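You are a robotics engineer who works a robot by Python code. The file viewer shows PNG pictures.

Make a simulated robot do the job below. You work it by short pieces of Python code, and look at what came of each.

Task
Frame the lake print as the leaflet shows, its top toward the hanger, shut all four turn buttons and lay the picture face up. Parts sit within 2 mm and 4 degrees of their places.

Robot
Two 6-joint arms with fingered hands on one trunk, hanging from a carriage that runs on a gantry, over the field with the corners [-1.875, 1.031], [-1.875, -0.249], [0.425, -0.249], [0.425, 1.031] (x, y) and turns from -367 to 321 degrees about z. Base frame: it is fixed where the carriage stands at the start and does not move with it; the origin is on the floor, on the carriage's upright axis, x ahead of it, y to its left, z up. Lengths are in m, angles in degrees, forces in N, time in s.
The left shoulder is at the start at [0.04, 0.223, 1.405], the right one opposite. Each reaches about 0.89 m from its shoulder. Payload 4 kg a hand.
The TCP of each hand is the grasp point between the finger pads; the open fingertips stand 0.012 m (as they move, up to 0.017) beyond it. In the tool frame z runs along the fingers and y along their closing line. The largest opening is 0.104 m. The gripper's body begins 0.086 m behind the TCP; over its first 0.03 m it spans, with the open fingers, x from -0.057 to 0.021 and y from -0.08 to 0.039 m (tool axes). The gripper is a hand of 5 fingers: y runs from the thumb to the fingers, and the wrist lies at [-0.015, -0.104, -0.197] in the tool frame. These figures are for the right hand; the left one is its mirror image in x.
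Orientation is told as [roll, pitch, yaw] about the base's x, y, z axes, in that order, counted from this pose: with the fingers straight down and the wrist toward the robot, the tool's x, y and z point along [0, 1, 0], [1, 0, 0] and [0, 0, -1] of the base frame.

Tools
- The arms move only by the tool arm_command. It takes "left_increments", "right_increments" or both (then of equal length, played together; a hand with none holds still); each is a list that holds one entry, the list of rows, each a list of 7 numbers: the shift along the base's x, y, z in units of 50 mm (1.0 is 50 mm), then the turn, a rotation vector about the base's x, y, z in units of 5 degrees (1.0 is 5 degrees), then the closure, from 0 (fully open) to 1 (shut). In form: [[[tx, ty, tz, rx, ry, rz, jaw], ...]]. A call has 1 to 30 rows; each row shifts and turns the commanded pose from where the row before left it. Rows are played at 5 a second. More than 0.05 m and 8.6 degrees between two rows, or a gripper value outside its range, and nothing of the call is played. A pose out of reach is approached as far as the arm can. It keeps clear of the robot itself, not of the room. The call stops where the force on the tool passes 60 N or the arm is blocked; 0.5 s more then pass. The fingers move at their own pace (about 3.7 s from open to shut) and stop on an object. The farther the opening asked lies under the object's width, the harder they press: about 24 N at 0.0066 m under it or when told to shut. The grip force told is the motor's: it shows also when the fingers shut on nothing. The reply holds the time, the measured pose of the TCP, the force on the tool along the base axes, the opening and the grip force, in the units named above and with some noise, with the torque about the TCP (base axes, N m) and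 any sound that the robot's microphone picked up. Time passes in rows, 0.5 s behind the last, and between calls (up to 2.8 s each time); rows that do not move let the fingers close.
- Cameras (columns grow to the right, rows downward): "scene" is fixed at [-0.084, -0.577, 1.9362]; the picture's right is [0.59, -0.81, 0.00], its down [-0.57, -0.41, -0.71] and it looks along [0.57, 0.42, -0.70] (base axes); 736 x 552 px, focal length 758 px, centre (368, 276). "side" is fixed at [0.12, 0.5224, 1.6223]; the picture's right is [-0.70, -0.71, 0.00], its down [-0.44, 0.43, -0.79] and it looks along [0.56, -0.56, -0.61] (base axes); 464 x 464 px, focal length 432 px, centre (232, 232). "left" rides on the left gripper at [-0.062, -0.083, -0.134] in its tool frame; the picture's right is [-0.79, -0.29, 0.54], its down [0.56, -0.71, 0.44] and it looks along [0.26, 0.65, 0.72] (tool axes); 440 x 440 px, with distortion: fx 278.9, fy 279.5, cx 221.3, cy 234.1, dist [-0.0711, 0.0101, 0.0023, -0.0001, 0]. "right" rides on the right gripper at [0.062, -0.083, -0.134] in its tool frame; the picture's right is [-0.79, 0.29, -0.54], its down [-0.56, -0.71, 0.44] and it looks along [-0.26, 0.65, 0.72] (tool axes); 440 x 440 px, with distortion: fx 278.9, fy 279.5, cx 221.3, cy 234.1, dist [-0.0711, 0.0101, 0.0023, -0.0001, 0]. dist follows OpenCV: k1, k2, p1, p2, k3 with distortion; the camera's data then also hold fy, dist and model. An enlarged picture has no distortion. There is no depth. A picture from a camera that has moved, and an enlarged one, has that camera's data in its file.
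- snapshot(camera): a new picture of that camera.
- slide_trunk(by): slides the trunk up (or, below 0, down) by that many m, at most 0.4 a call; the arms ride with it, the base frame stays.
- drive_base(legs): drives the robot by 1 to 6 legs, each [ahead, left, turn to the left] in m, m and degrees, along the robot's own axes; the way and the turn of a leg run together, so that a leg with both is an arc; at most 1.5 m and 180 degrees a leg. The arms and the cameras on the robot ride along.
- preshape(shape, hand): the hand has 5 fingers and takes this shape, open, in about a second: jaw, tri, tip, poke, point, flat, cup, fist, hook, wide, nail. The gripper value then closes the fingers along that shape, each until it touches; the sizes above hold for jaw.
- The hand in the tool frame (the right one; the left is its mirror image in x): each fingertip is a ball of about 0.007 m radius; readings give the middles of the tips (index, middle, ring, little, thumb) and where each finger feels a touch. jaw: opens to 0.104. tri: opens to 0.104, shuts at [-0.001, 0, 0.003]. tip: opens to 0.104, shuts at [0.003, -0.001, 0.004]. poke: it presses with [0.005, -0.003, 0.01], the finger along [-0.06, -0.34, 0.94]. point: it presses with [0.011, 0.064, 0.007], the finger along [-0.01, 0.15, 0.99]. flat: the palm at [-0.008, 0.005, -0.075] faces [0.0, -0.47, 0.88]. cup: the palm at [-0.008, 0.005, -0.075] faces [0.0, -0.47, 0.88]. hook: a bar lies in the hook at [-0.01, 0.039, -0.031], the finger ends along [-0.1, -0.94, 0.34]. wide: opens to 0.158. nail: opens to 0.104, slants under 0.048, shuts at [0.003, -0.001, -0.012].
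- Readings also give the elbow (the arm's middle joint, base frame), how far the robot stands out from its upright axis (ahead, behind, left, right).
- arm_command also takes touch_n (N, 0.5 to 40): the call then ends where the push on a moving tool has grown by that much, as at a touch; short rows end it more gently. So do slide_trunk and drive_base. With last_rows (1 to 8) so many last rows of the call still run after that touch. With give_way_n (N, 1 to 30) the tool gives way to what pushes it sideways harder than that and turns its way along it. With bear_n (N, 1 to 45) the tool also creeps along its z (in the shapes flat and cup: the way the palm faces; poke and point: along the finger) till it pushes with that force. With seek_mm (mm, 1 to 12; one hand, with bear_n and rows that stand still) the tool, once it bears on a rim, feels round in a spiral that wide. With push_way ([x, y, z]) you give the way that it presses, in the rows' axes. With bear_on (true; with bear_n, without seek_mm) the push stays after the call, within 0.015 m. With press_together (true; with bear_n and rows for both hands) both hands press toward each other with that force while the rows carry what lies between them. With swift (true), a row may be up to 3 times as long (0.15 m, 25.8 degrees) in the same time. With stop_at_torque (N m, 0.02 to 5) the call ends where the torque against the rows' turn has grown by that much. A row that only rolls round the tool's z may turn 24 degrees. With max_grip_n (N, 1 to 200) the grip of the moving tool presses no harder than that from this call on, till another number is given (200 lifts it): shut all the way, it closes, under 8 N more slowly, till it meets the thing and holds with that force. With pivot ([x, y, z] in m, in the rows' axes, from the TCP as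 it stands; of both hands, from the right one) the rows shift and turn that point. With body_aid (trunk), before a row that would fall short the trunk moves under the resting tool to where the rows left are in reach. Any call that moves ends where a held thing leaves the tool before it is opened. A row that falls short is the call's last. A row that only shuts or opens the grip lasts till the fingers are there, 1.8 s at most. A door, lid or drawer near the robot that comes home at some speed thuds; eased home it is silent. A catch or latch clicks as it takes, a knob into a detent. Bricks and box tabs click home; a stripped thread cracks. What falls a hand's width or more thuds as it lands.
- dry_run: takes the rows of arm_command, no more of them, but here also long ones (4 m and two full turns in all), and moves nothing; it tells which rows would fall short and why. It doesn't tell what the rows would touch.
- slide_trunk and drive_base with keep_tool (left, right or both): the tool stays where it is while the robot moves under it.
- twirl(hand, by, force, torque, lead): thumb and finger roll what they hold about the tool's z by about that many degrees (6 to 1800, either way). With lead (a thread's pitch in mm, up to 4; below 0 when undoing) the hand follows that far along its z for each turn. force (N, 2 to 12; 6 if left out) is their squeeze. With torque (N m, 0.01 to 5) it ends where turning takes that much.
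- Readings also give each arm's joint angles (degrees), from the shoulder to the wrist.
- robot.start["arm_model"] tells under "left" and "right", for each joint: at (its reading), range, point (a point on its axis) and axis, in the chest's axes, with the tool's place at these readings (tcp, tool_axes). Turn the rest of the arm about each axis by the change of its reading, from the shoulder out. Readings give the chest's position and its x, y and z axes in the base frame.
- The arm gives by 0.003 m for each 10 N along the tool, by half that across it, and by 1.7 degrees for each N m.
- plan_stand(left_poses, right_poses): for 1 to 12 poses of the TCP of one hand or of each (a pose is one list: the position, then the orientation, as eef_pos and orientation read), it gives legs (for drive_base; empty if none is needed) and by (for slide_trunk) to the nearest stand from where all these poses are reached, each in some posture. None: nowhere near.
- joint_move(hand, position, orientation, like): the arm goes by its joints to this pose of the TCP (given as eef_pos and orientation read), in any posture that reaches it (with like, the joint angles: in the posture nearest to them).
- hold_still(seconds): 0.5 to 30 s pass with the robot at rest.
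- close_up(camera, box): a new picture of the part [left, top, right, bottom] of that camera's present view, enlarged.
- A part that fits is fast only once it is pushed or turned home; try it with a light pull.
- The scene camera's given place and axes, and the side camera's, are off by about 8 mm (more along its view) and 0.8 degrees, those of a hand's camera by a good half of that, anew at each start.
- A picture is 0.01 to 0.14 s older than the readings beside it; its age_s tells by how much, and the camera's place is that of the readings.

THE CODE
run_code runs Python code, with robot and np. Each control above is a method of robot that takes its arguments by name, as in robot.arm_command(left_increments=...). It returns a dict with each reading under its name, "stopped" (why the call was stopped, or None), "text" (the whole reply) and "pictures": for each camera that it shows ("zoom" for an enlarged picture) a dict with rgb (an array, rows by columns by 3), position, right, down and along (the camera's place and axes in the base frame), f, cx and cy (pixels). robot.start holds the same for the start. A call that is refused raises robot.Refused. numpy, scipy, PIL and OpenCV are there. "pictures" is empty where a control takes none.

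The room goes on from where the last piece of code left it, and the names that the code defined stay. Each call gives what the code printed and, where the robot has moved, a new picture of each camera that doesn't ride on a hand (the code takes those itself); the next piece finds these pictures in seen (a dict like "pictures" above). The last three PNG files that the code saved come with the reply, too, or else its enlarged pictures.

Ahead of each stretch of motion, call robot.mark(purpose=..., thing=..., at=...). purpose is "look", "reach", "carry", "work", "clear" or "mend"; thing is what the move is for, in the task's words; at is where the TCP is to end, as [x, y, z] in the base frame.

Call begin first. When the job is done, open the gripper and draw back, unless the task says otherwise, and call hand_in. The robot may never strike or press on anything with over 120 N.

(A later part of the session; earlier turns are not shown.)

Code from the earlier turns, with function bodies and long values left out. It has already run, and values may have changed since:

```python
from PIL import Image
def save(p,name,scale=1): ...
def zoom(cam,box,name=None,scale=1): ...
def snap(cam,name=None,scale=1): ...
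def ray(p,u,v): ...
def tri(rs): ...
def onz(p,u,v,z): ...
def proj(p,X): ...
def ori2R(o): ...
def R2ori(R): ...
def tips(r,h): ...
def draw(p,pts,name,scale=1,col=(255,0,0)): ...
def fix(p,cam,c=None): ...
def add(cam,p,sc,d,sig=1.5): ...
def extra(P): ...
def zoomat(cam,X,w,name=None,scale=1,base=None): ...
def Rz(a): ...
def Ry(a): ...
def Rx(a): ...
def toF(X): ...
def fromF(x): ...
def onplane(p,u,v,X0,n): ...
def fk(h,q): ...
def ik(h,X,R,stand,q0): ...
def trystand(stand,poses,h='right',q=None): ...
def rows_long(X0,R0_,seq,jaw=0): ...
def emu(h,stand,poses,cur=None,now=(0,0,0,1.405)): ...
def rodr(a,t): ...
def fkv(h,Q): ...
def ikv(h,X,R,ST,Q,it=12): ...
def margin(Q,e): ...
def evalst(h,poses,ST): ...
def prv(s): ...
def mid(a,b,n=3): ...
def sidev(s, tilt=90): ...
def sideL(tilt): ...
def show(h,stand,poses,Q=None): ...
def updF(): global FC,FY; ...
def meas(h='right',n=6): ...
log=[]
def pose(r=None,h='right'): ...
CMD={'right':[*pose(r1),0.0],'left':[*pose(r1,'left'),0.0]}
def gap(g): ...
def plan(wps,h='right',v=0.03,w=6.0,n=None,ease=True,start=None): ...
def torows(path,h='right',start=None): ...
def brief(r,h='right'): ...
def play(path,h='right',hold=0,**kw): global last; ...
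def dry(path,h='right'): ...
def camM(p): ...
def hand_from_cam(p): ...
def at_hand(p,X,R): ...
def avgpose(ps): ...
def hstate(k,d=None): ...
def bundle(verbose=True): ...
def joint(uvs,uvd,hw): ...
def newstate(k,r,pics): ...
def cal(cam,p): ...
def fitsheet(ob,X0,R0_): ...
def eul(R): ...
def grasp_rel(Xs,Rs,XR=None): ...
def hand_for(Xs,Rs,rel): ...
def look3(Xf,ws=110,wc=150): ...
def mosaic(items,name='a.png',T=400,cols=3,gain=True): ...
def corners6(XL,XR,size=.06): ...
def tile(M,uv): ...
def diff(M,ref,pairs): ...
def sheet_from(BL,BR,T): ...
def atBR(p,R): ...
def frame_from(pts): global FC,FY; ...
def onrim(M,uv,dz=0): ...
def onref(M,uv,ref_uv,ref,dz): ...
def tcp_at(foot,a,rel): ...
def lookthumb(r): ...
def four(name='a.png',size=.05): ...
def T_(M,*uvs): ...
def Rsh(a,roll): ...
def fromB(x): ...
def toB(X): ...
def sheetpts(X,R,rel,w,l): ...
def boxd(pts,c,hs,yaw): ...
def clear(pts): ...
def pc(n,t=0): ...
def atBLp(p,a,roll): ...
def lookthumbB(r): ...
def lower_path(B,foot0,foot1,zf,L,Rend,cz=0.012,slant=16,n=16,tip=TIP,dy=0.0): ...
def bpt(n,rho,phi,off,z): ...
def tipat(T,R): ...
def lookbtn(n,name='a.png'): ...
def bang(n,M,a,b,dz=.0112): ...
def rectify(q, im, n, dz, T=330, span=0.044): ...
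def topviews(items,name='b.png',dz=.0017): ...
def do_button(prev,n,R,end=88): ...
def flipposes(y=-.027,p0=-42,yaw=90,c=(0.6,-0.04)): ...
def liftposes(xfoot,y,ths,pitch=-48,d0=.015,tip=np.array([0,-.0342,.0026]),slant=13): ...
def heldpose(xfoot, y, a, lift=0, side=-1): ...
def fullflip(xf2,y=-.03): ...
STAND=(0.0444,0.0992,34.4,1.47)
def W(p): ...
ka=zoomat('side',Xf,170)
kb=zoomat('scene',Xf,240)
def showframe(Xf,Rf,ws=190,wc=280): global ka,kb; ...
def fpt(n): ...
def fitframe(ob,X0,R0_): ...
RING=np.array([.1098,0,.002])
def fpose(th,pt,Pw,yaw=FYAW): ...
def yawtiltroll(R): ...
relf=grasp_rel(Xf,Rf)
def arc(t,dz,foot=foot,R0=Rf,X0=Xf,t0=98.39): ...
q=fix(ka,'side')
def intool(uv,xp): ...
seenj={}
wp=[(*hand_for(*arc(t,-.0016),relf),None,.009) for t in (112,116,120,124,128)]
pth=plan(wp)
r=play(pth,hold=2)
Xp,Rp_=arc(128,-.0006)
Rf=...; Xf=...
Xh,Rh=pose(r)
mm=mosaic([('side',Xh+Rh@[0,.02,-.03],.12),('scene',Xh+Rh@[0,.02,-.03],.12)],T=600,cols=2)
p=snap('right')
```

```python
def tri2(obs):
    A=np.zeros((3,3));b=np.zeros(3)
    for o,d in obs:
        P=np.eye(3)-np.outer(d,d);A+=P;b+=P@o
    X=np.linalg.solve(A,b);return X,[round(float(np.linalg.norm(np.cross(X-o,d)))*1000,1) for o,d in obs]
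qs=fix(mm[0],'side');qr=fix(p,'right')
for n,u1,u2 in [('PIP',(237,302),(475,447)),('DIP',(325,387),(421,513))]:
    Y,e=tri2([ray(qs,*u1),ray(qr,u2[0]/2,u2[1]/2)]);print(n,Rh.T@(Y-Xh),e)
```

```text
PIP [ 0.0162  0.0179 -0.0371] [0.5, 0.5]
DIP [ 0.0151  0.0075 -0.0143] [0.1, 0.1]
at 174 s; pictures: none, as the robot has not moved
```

```python
Q=[12.2,30.5,89.8,35.1,-105.8,32.1]
for pit in (45,50,55):
    print(pit)
    show('right',STAND,[([x,-.025,z],[0,pit,1.6]) for x,z in [(.64,.99),(.665,.95),(.68,.91),(.685,.885),(.70,.885),(.71,.885)]],Q)
print([ (j['range']) for j in robot.start['arm_model']['right']['joints']] if 'joints' in robot.start['arm_model']['right'] else robot.start['arm_model']['right'])
for pit in (45,50,55):
    print(pit,dry(plan([([x,-.025,z],[0,pit,1.6]) for x,z in [(.64,.99),(.665,.95),(.68,.91),(.685,.885)]],v=.01)))
```

```text
45
   [ 0.64  -0.025  0.99 ] [ 0. 45.  2.] [  19.   27.   78.   30. -105.   28.]  10 el [ 0.4  -0.12  1.19] wr [ 0.71 -0.04  1.2 ]
   [ 0.665 -0.025  0.95 ] [ 0. 45.  2.] [ 26.  25.  61.  25. -96.  21.]  19 el [ 0.42 -0.09  1.2 ] wr [ 0.73 -0.04  1.16]
   [ 0.68  -0.025  0.91 ] [ 0. 45.  2.] [ 34.  22.  41.  21. -85.  15.]  26 el [ 0.44 -0.06  1.22] wr [ 0.75 -0.04  1.12]
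   [ 0.685 -0.025  0.885] [ 0. 45.  2.] [ 43.  21.  20.  18. -73.  10.] err -99 el [ 0.48 -0.02  1.27] wr [ 0.75 -0.04  1.1 ]
   [ 0.7   -0.025  0.885] [ 0. 45.  2.] [ 44.  21.  20.  18. -74.  10.] err -99 el [ 0.5  -0.01  1.29] wr [ 0.75 -0.03  1.11]
   [ 0.71  -0.025  0.885] [ 0. 45.  2.] [ 44.  21.  20.  18. -75.   9.] err -99 el [ 0.5  -0.01  1.29] wr [ 0.75 -0.03  1.11]
50
   [ 0.64  -0.025  0.99 ] [ 0. 50.  2.] [  23.   27.   71.   30. -108.   26.]  7 el [ 0.41 -0.11  1.2 ] wr [ 0.72 -0.04  1.2 ]
   [ 0.665 -0.025  0.95 ] [ 0. 50.  2.] [ 31.  24.  51.  24. -97.  18.]  18 el [ 0.44 -0.07  1.22] wr [ 0.75 -0.04  1.16]
   [ 0.68  -0.025  0.91 ] [ 0. 50.  2.] [ 49.  21.  12.  18. -77.   9.] err -99 el [ 0.48 -0.03  1.26] wr [ 0.76 -0.04  1.12]
   [ 0.685 -0.025  0.885] [ 0. 50.  2.] [ 47.  21.  12.  18. -75.   8.] err -99 el [ 0.46 -0.03  1.24] wr [ 0.75 -0.03  1.1 ]
   [ 0.7   -0.025  0.885] [ 0. 50.  2.] [ 48.  21.  12.  17. -76.   7.] err -99 el [ 0.46 -0.03  1.24] wr [ 0.75 -0.03  1.11]
   [ 0.71  -0.025  0.885] [ 0. 50.  2.] [ 48.  21.  12.  17. -76.   7.] err -99 el [ 0.46 -0.03  1.25] wr [ 0.75 -0.03  1.11]
55
   [ 0.64  -0.025  0.99 ] [ 0. 55.  2.] [  27.   26.   63.   30. -110.   23.]  5 el [ 0.43 -0.09  1.21] wr [ 0.74 -0.04  1.19]
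   [ 0.665 -0.025  0.95 ] [ 0. 55.  2.] [ 39.  23.  37.  23. -96.  14.]  19 el [ 0.46 -0.05  1.24] wr [ 0.77 -0.04  1.15]
   [ 0.68  -0.025  0.91 ] [ 0. 55.  2.] [ 52.  21.   7.  17. -80.   6.] err -99 el [ 0.48 -0.03  1.26] wr [ 0.76 -0.03  1.12]
   [ 0.685 -0.025  0.885] [ 0. 55.  2.] [ 50.  20.   7.  17. -78.   5.] err -99 el [ 0.47 -0.03  1.25] wr [ 0.75 -0.03  1.1 ]
   [ 0.7   -0.025  0.885] [ 0. 55.  2.] [ 51.  20.   7.  17. -79.   4.] err -99 el [ 0.47 -0.02  1.26] wr [ 0.75 -0.03  1.11]
   [ 0.71  -0.025  0.885] [ 0. 55.  2.] [ 51.  20.   7.  16. -80.   4.] err -99 el [ 0.47 -0.02  1.26] wr [ 0.76 -0.03  1.11]
{'at': [-7.09, 72.02, 0.0, 128.74, 48.34, -66.2, 40.56], 'range': [[-66.0, 170.0], [-23.0, 147.0], [0.0, 0.0], [2.0, 144.0], [-164.0, 164.0], [-115.0, 115.0], [-172.0, 172.0]], 'point': [[0.04, -0.1523, 0.0], [0.04, -0.223, 0.0], [0.0361, -0.3212, -0.0316], [0.0569, -0.5503, -0.1091], [0.1537, -0.5139, -0.1093], [0.3538, -0.4364, -0.0647], [0.3869, -0.4364, -0.1087]], 'axis': [[0.0, -1.0, 0.0], [-0.9924, 0.0, 0.1234], [0.0, 0.0, 0.0], [0.1173, -0.3087, 0.9439], [0.7978, 0.5953, 0.0955], [0.5198, -0.7594, 0.3912], [0.6014, 0.0, -0.799]], 'slides': [False, False, False, False, False, False, False], 'tcp': [0.4581, -0.4214, -0.262], 'tool_axes': [[-0.0004, 1.0, -0.0003], [1.0, 0.0004, -0.0006], [-0.0006, -0.0003, -1.0]]}
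45 every row is in reach
50 right hand would fall short: row 14, 15, 16 (row 14: the arm is stretched; short by 0.008 m and 0.0 degrees; the last pose is in reach with the trunk moved by -0.15 m; with body_aid the robot looks for a place from which the rows are in reach)
55 right hand would fall short: row 11, 12, 13, 14, 15, 16 (row 11: the arm is stretched; short by 0.006 m and 0.0 degrees; the last pose is in reach with the trunk moved by -0.2 m; with body_aid the robot looks for a place from which the rows are in reach)
at 174 s; pictures: scene, side
```

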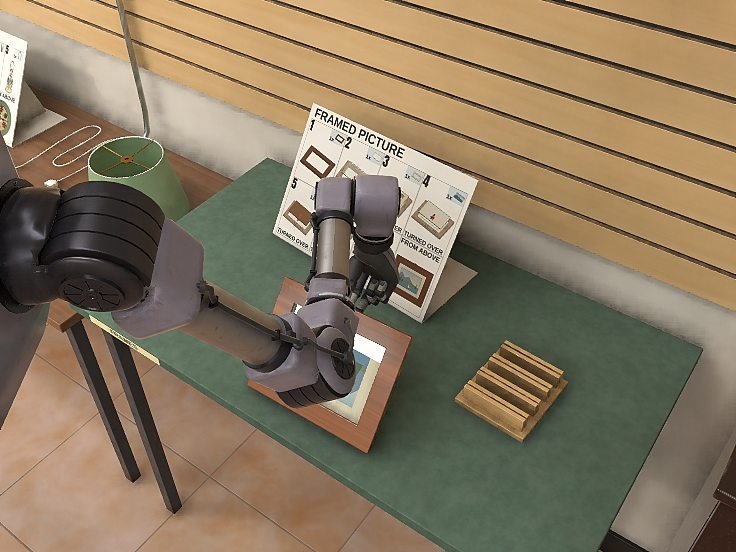

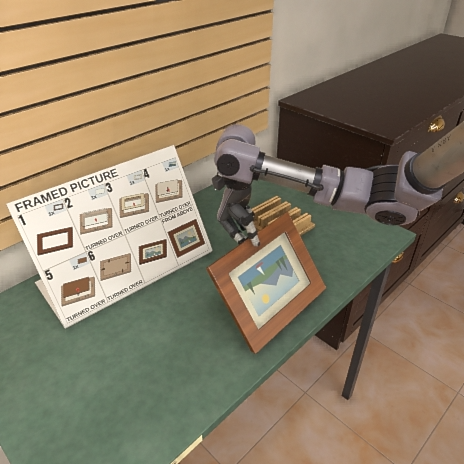

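```python
foot2=Xf+Rf@RING;relf=grasp_rel(Xf,Rf)
def arc2(t,dx):
    X,R=arc(t,0,foot2,Rf,Xf,128.88);return X+[dx,0,0],R
wp=[(*hand_for(*arc2(t,dx),relf),None,.004) for t,dx in ((132.5,-.011),(136.2,-.022))]
show('right',STAND,[w[:2] for w in wp],Q)
pth=plan(wp);print(len(pth),dry(pth))
Xh,Rh=pose(r)
print('edge in tool',Rh.T@(Xf+Rf@[-.1037,0,0]-Xh),'tool x',Rh[:,0])
foot3=foot2+[-.022,0,0]
Et=np.array([0,.0246,-.0138])
ps=[]
for t in (145,150,155,160,165,170,175):
    Xs,Rs=fpose(t,RING,foot3,1.6);E=Xs+Rs@[-.1037,0,0];R=ori2R([0,50,1.6]);ps.append((E-R@Et,R))
show('right',STAND,ps,Q)
```

```text
[ 0.617 -0.024  0.998] [ 3. 46.  5.] [  15.   29.   85.   35. -107.   30.]  8 el [ 0.38 -0.14  1.19] wr [ 0.69 -0.04  1.21]
   [ 0.615 -0.024  0.988] [ 3. 50.  5.] [  17.   28.   79.   35. -108.   28.]  7 el [ 0.39 -0.13  1.19] wr [ 0.7  -0.04  1.19]
7 every row is in reach
edge in tool [ 0.001  -0.0049 -0.0141] tool x [-0.056   0.9979  0.0322]
   [ 0.617 -0.026  0.985] [ 0. 50.  2.] [  18.   27.   78.   32. -109.   29.]  6 el [ 0.39 -0.12  1.19] wr [ 0.7  -0.04  1.19]
   [ 0.627 -0.026  0.97 ] [ 0. 50.  2.] [  20.   26.   72.   30. -105.   26.]  10 el [ 0.4  -0.11  1.19] wr [ 0.71 -0.04  1.18]
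   [ 0.636 -0.026  0.953] [ 0. 50.  2.] [  23.   25.   65.   28. -102.   23.]  13 el [ 0.41 -0.1   1.19] wr [ 0.72 -0.04  1.16]
   [ 0.643 -0.025  0.936] [ 0. 50.  2.] [ 26.  24.  58.  26. -98.  20.]  17 el [ 0.42 -0.08  1.2 ] wr [ 0.73 -0.04  1.14]
   [ 0.649 -0.025  0.918] [ 0. 50.  2.] [ 29.  23.  49.  24. -93.  18.]  22 el [ 0.43 -0.07  1.21] wr [ 0.73 -0.04  1.13]
   [ 0.653 -0.025  0.9  ] [ 0. 50.  2.] [ 33.  22.  40.  22. -88.  15.]  25 el [ 0.44 -0.06  1.22] wr [ 0.74 -0.04  1.11]
   [ 0.656 -0.025  0.882] [ 0. 50.  2.] [ 40.  21.  24.  20. -79.  11.]  9 el [ 0.46 -0.03  1.24] wr [ 0.74 -0.04  1.09]
at 174 s; pictures: scene, side
```

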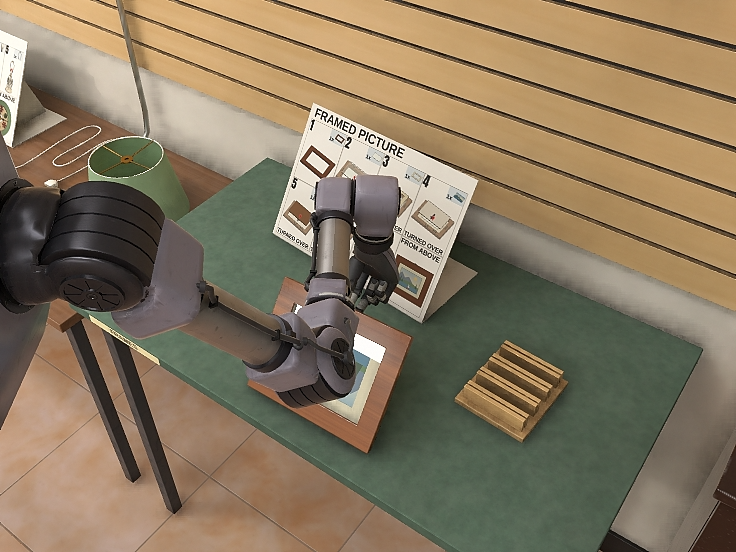

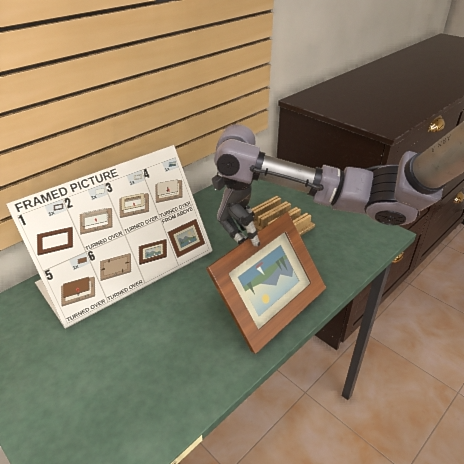

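```python
robot.mark(purpose='carry',thing='framed picture',at=[0.657,-0.025,0.885])
r=play(pth,hold=2)
print(r['right_mean force'],r['right_moment'],r['right_fingertips'],r['right_touch'])
Xp,Rp_=arc2(136.2,-.022)
showframe(Xp,Rp_)
```

```text
t 176.1 stop None pos [0.6171, -0.0227, 0.9869] ori [3.1, 49.9, 5.3] F [1.4, 0.5, -1.4] M [0.0, 0.01, 0.0] gap 0.0036 grip 24.4 q [17.2, 28.0, 0.0, 79.0, 34.8, -108.1, 27.9]
    left_mean force [0.0, 0.08, 0.12]
    right_mean force [1.98, 0.44, -1.05]
    right_touch [[0.0056, -0.0036, 0.0027], [-0.0104, -0.0053, 0.0021], None, None, [-0.0004, -0.0214, 0.0032]]
    right joints allow a turn about the tool's z of [20.0, -70.0]
   err mm [ 1.8  1.5 -1.5]
[1.98, 0.44, -1.05] [0.0, 0.01, 0.0] [[0.005, 0.0005, 0.0039], [-0.0104, -0.0012, 0.0016], [-0.0268, -0.0043, -0.0659], [-0.0433, -0.0065, -0.0696], [0.0002, -0.0255, 0.0034]] [[0.0056, -0.0036, 0.0027], [-0.0104, -0.0053, 0.0021], None, None, [-0.0004, -0.0214, 0.0032]]
at 176 s; pictures: scene, side, b.png, c.png
```

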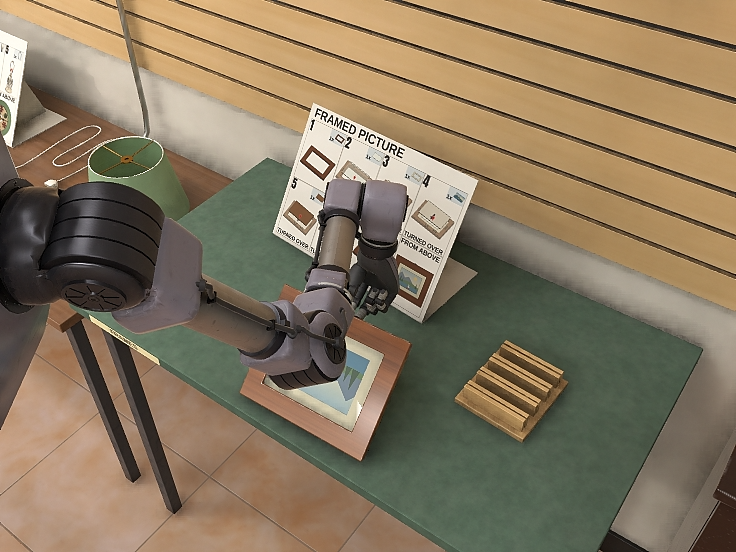

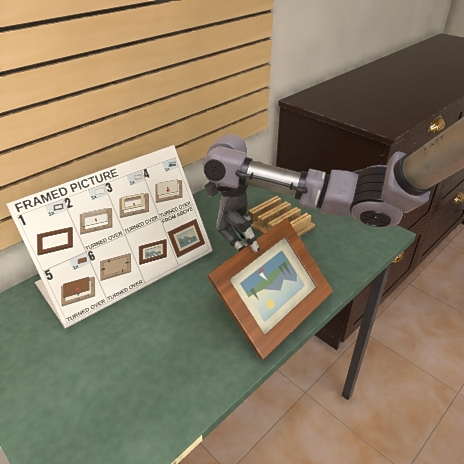

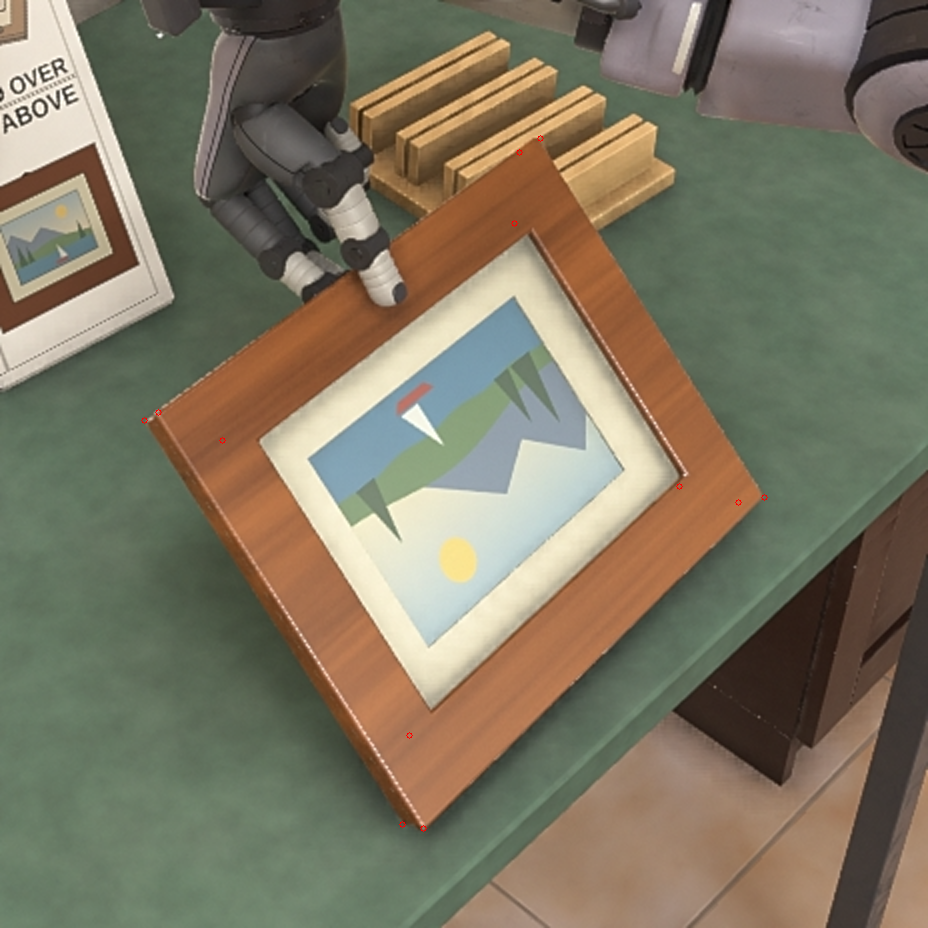

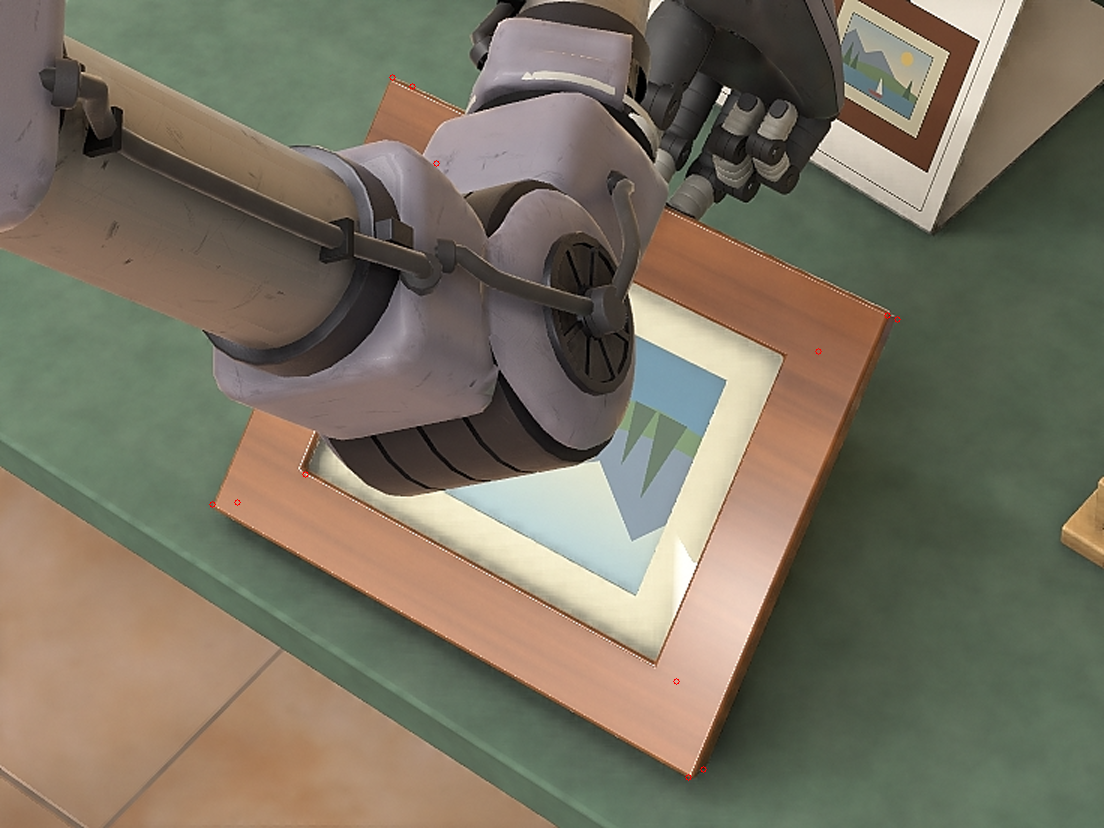

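```python
foot3=foot2+[-.0215,.001,0]
Rl=ori2R([0,50,1.6])
def low(t,dr=0):
    Xs,Rs=fpose(t,RING,foot3,1.6);E=Xs+Rs@[-.1037+dr,0,0];return E-Rl@Et
X0,R0_=CMD['right'][:2]
pth=[(X0,R0_,gap(.042))]*2+plan([(low(146,.001),Rl,gap(.042))],n=7)
print(pth[-1][0],X0)
r=play(pth,hold=2)
print(r['right_mean force'],r['right_moment'],r['right_fingertips'],r.get('right_touch'))
Xp,Rp_=fpose(146,RING,foot3,1.6)
showframe(Xp,Rp_)
p=snap('right');Image.fromarray(np.asarray(p['rgb']).astype(np.uint8)).resize((880,880)).save('a.png')
```

```text
[ 0.6188 -0.025   0.9816] [ 0.6153 -0.0242  0.9884]
t 180.5 stop None pos [0.6188, -0.0246, 0.981] ori [-0.4, 49.6, 1.3] F [2.6, -0.4, -2.2] M [0.02, -0.01, 0.02] gap 0.0426 grip 0.0 q [18.0, 26.7, 0.0, 76.9, 31.2, -107.5, 28.2]
    left_mean force [-0.28, 0.02, -0.17]
    right_mean force [0.89, 0.0, -1.88]
    right_touch [[0.0075, 0.0221, 0.003], [-0.01, 0.0217, 0.0026], None, None, None]
    right joints allow a turn about the tool's z of [30.0, -70.0]
   err mm [-0.   0.4 -0.6]
[0.89, 0.0, -1.88] [0.02, -0.01, 0.02] [[0.0082, 0.0285, 0.004], [-0.0103, 0.0278, 0.0041], [-0.0261, -0.0072, -0.0557], [-0.0425, -0.0091, -0.0619], [0.0014, -0.0291, 0.0037]] [[0.0075, 0.0221, 0.003], [-0.01, 0.0217, 0.0026], None, None, None]
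at 181 s; pictures: scene, side, b.png, c.png, a.png
```

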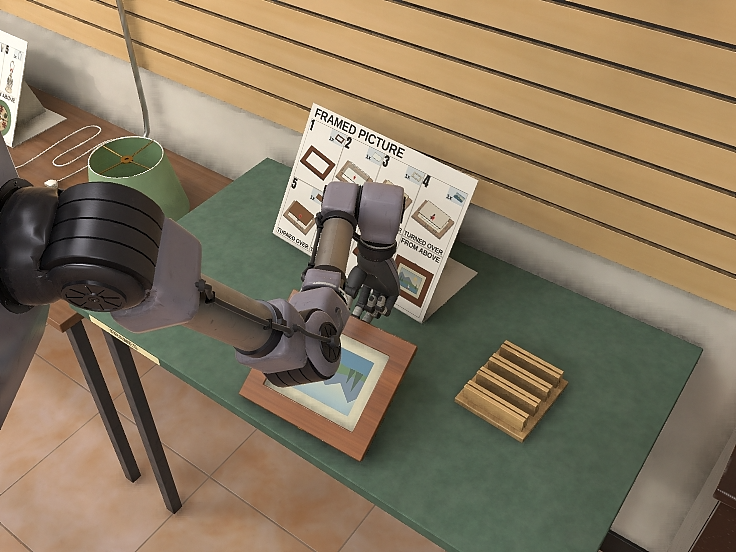

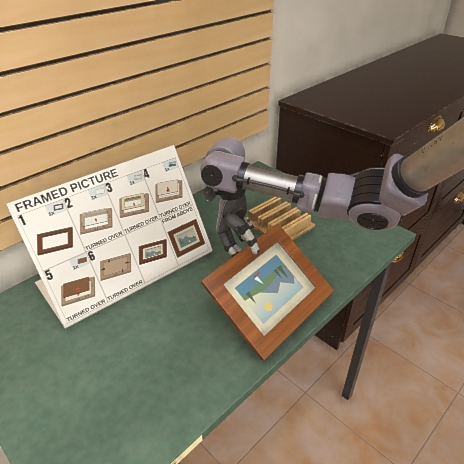

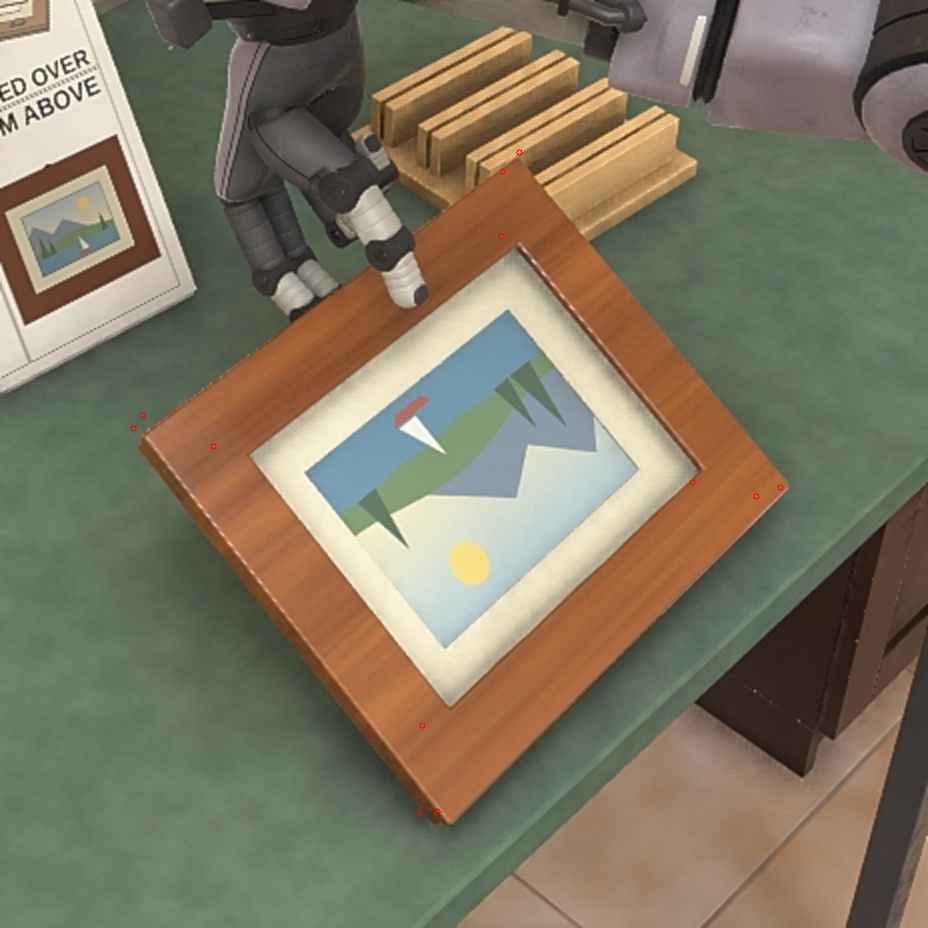

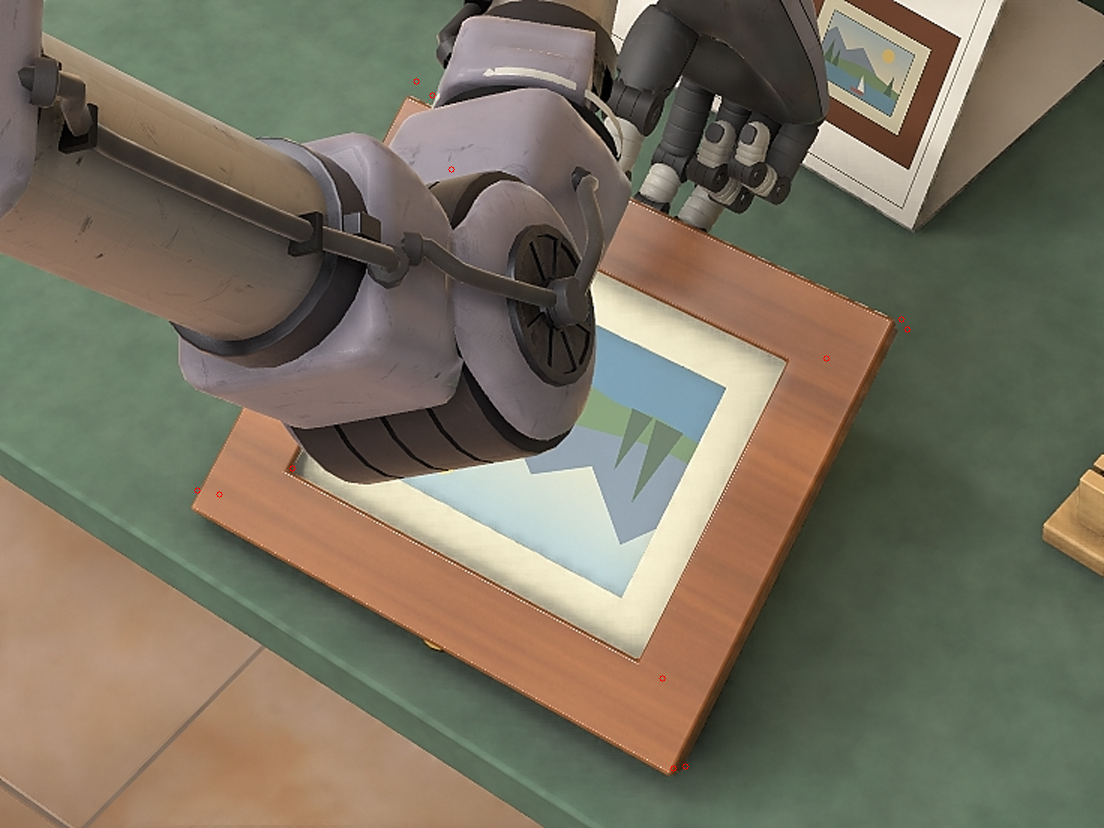

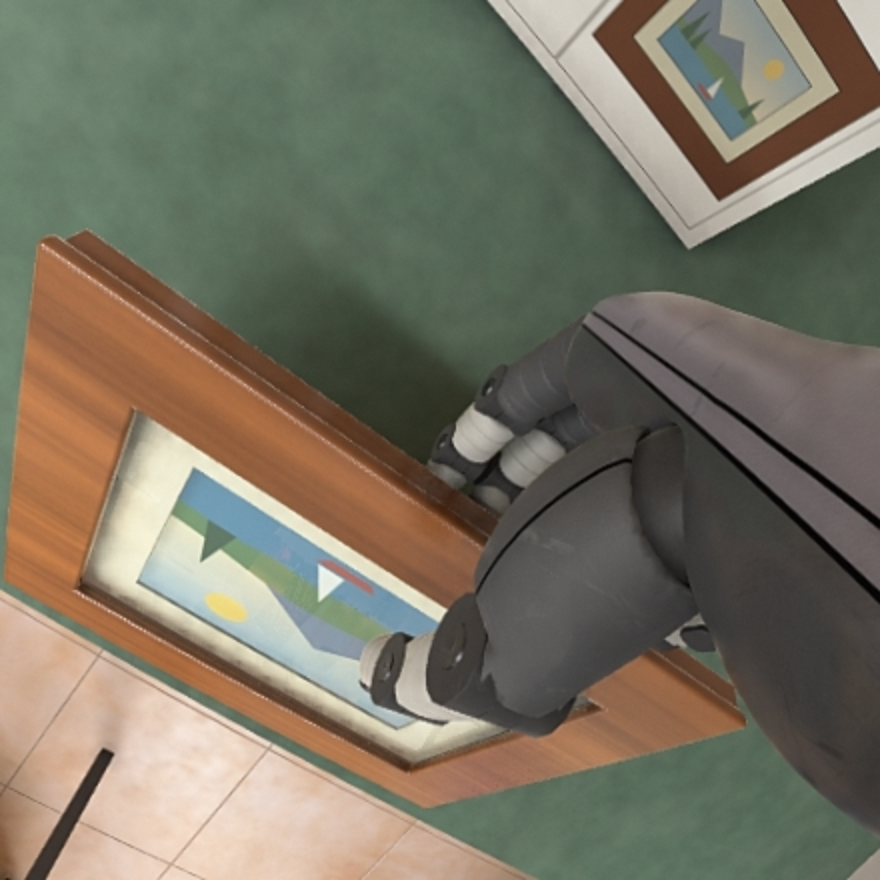

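```python
Xf,Rf=fitframe([('side',ka,2,{'lNL':(141,439),'lNR':(520,157),'lFR':(788,484),'lFL':(449,825)}),
 ('scene',kb,1.5,{'lNL':(407,98),'lNR':(893,320),'lFR':(669,774),'lFL':(193,507)}),
 ('right',p,2,{'lNL':(42,240),'oNL':(87,231),'lFL':(5,583),'lFR':(426,807),'lNR':(745,722)})],Xp,Rp_)
print(Xf,yawtiltroll(Rf))
for n in ['oFL','oFR','oNL','oNR']: print(n,Xf+Rf@fpt(n))
print('ring',Xf+Rf@RING)
print('tips in frame',(tips(r,'right')-Xf)@Rf)
Xh,Rh=pose(r)
print('edge in tool',Rh.T@(Xf+Rf@[-.1037,0,0]-Xh))
qs=fix(ka,'side');qr=fix(p,'right')
for n,u1,u2 in [('PIP',(264,283),(489,386)),('DIP',(298,320),(441,444))]:
    Y,e=tri2([ray(qs,u1[0]/2,u1[1]/2),ray(qr,u2[0]/2,u2[1]/2)]);print(n,Rh.T@(Y-Xh),e)
# table edge
q=fix(kb,'scene')
print([onz(q,u/1.5,v/1.5,.851) for u,v in [(0,447),(300,632),(590,815)]])
```

```text
res mm [ 0.9 -0.8 -2.3  0.6  0.1  0.6  0.6 -0.3  0.4 -0.2  0.3  0.1  1.1  0.1  0.2  1.2 -0.5  0.2  0.1 -0.7 -0.7 -1.2 -1.1  0.9  0.   1.2]
[ 0.5555 -0.0266  0.9114] (np.float64(2.17), np.float64(147.22), np.float64(-1.69))
oFL [0.4635 0.0975 0.8514]
oFR [ 0.4733 -0.1606  0.8591]
oNL [0.6377 0.1074 0.9637]
oNR [ 0.6474 -0.1507  0.9713]
ring [ 0.4644 -0.0319  0.8503]
tips in frame [[-0.0909  0.0062  0.0044]
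 [-0.0903 -0.0123  0.004 ]
 [-0.1446 -0.0299 -0.0383]
 [-0.1501 -0.0465 -0.0407]
 [-0.0834 -0.0013 -0.0526]]
edge in tool [ 0.0023  0.0257 -0.0094]
PIP [ 0.0181  0.0421 -0.0353] [0.5, 0.5]
DIP [ 0.0171  0.0355 -0.0115] [0.3, 0.3]
[array([0.4348, 0.2052, 0.851 ]), array([0.4375, 0.0222, 0.851 ]), array([ 0.4383, -0.1378,  0.851 ])]
at 181 s; pictures: none, as the robot has not moved
```

```python
foot4=Xf+Rf@RING
def low2(t):
    Xs,Rs=fpose(t,RING,foot4,2.17);k=np.clip((t-147.2)/13,0,1)
    Et_=np.array([.0023,.0257+.0026*k,-.0094-.0005*k])
    return Xs+Rs@[-.1037+.001*(t-147.2)/28,0,0]-Rl@Et_
print(low2(147.22),CMD['right'][0],low2(175))
wp=[(low2(t),Rl,None,.007 if t<=168 else .005) for t in (152,156,160,164,168,171.5,175)]
pth=plan(wp);print(len(pth));d=dry(pth);print(d)
if d.startswith('every'):
    r=play(pth,hold=2)
    print(r['right_mean force'],r['right_moment'],r['right_fingertips'],r.get('right_touch'),r['chest position'])
    print(tips(r,'right'))
    print([l for l in r['text'].split('\n') if 'sound' in l or 'heard' in l])
    Xp,Rp_=fpose(177.5,RING,foot4+[0,0,.007],2.17)
    showframe(Xp,Rp_)
    p=snap('right');Image.fromarray(np.asarray(p['rgb']).astype(np.uint8)).resize((880,880)).save('a.png')
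```

```text
[ 0.619  -0.0281  0.9812] [ 0.6188 -0.025   0.9816] [ 0.6501 -0.0269  0.8861]
18
every row is in reach
t 184.6 stop None pos [0.6498, -0.0263, 0.8854] ori [-0.3, 49.8, 1.4] F [0.3, -0.3, -1.4] M [-0.04, 0.01, 0.07] gap 0.0417 grip 0.1 q [33.8, 21.1, 0.0, 35.1, 21.5, -84.1, 14.1]
    left_mean force [-0.32, 0.51, -0.28]
    right_mean force [-0.07, -0.1, -1.47]
    right_touch [[0.0095, 0.0275, -0.0076], [-0.0096, 0.0235, 0.0004], None, None, None]
    right joints allow a turn about the tool's z of [20.0, -20.0]
   err mm [-0.3  0.6 -0.7]
[-0.07, -0.1, -1.47] [-0.04, 0.01, 0.07] [[0.0082, 0.0285, 0.004], [-0.0103, 0.0278, 0.0041], [-0.0261, -0.0072, -0.0557], [-0.0425, -0.0091, -0.0619], [0.0014, -0.0291, 0.0037]] [[0.0095, 0.0275, -0.0076], [-0.0096, 0.0235, 0.0004], None, None, None] [0.0442, 0.099, 1.4699]
[[ 0.6649 -0.0177  0.861 ]
 [ 0.6649 -0.0363  0.8616]
 [ 0.6884 -0.0512  0.9269]
 [ 0.6924 -0.0674  0.9324]
 [ 0.6282 -0.0254  0.9052]]
[]
at 185 s; pictures: scene, side, b.png, c.png, a.png
```

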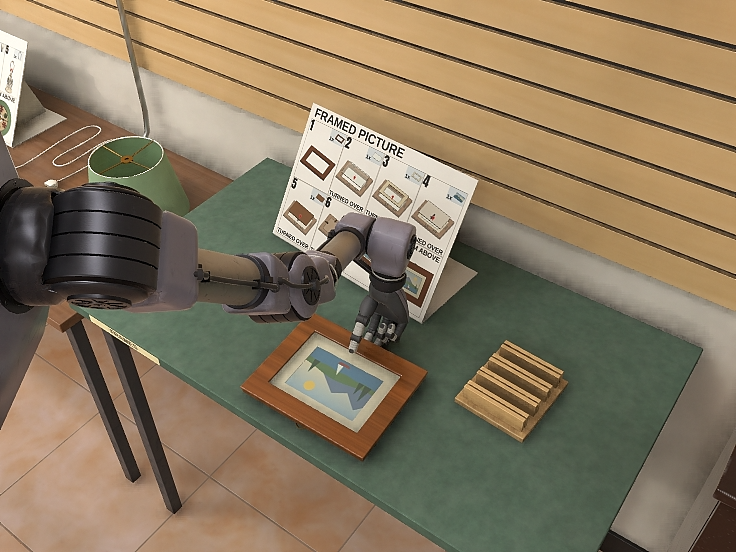

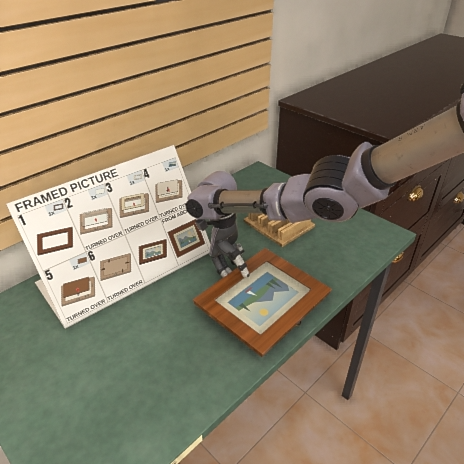

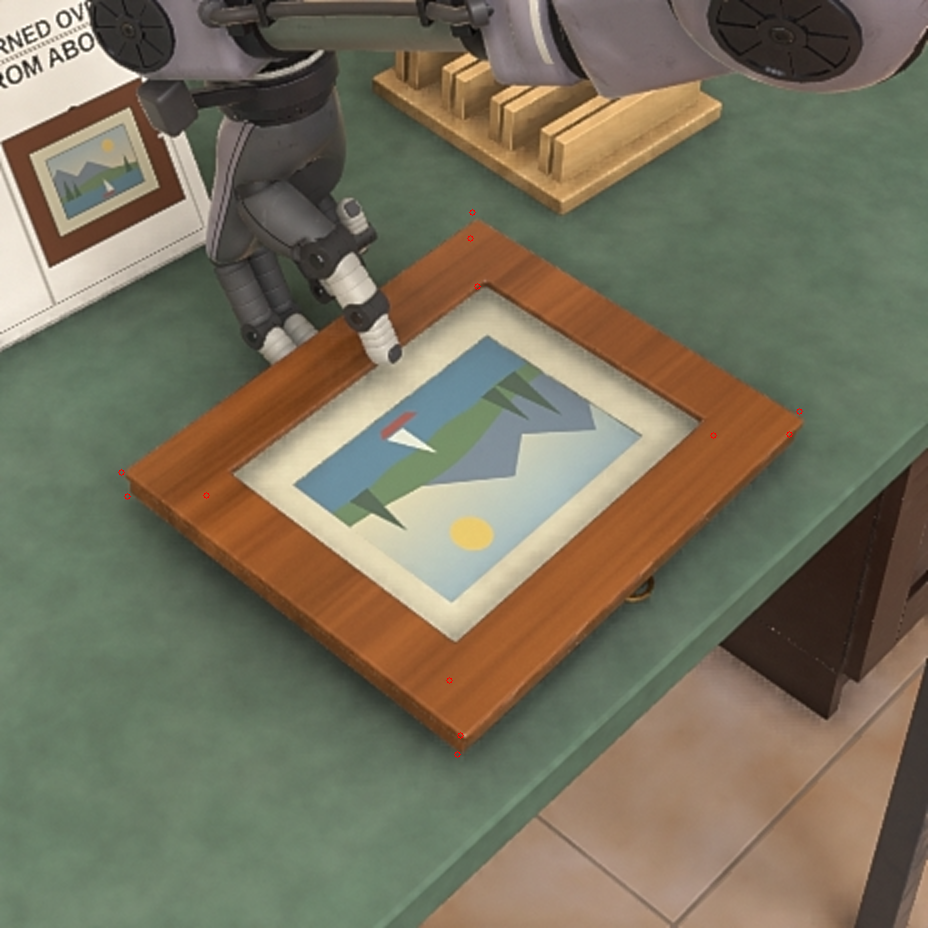

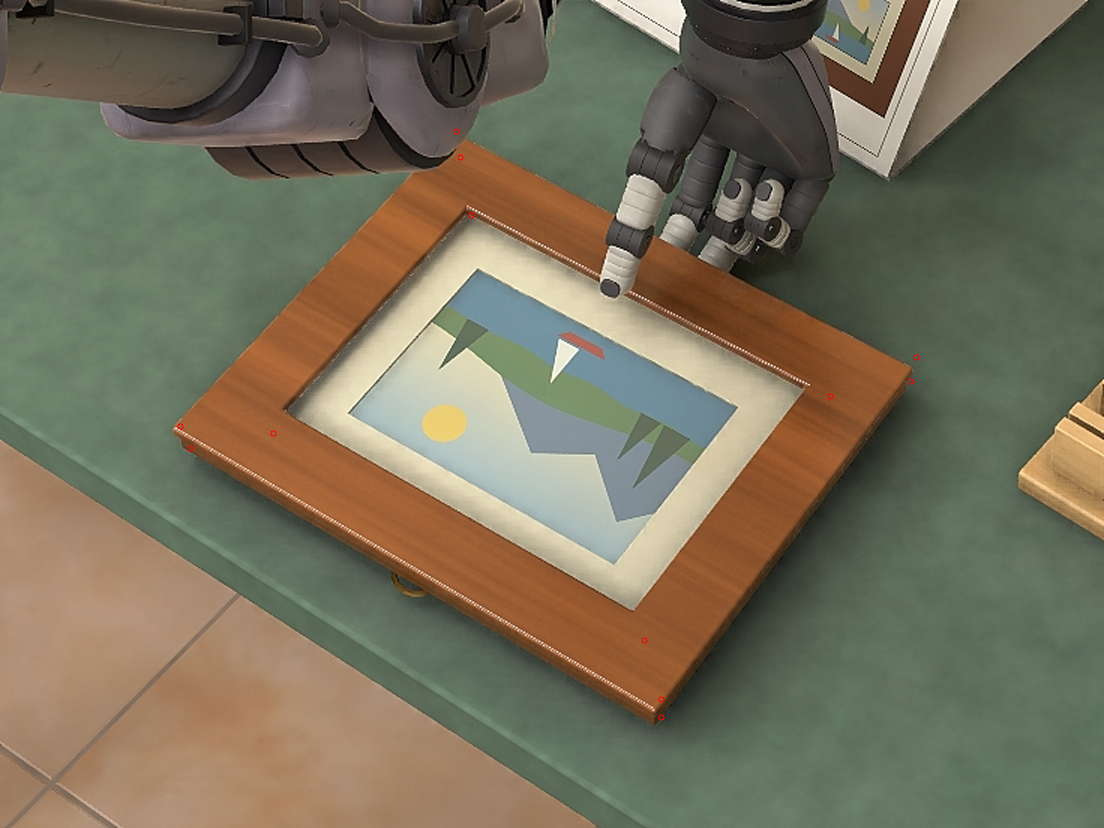

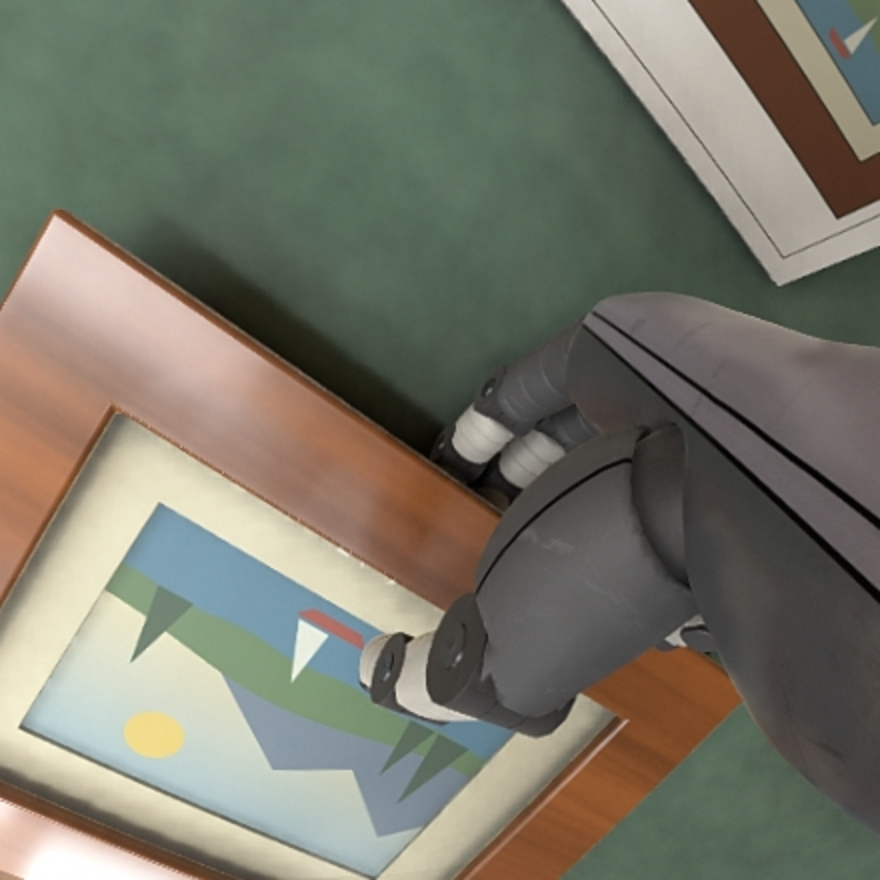

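```python
Tp=np.array([0,.028,.004])
def bytip(x,z,pit,y=-.0265):
    R=ori2R([0,pit,1.6]);return np.array([x,y,z])-R@Tp,R
print(CMD['right'][0]+CMD['right'][1]@Tp)
wp=[(*bytip(.669,.8602,46),None,.002),(*bytip(.679,.8598,42),None,.002),(*bytip(.695,.8604,39),None,.003)]
pth=plan(wp,w=1.5);d=dry(pth);print(len(pth),d)
robot.mark(purpose='clear',thing='framed picture',at=[float(v) for v in pth[-1][0]])
if d.startswith('every'):
    r=play(pth,hold=2)
    print(r['right_mean force'],r['right_moment'],r.get('right_touch'))
    print(tips(r,'right'))
    print(r['text'].split('\n')[-3:])
    Xp,Rp_=fpose(180,RING,foot4+[0,0,.010],2.17)
    showframe(Xp,Rp_)
    p=snap('right');Image.fromarray(np.asarray(p['rgb']).astype(np.uint8)).resize((880,880)).save('a.png')
```

```text
[ 0.665  -0.0265  0.8621]
14 every row is in reach
t 187.9 stop None pos [0.6763, -0.0271, 0.8812] ori [0.0, 39.1, 1.6] F [0.1, -0.5, 0.6] M [0.04, 0.0, -0.01] gap 0.042 grip 0.0 q [27.4, 21.8, 0.0, 46.4, 20.5, -78.3, 17.4]
    left_mean force [0.1, 0.15, 0.15]
    right_mean force [-0.09, -0.25, 0.33]
    right joints allow a turn about the tool's z of [40.0, -30.0]
   err mm [ 0.5 -0.1  0.1]
[-0.09, -0.25, 0.33] [0.04, 0.0, -0.01] None
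[[ 0.6957 -0.0184  0.8601]
 [ 0.6956 -0.0369  0.8605]
 [ 0.7066 -0.0524  0.929 ]
 [ 0.7095 -0.0687  0.935 ]
 [ 0.6514 -0.0264  0.8967]]
['stands out: [0.668, 0.094, 0.487, 0.554]', 'chest position: [0.0442, 0.099, 1.4699]', 'chest axes: [[0.8246, 0.5658, -0.0001], [-0.5658, 0.8246, 0.0001], [0.0001, 0.0, 1.0]]']
at 188 s; pictures: scene, side, b.png, c.png, a.png
```

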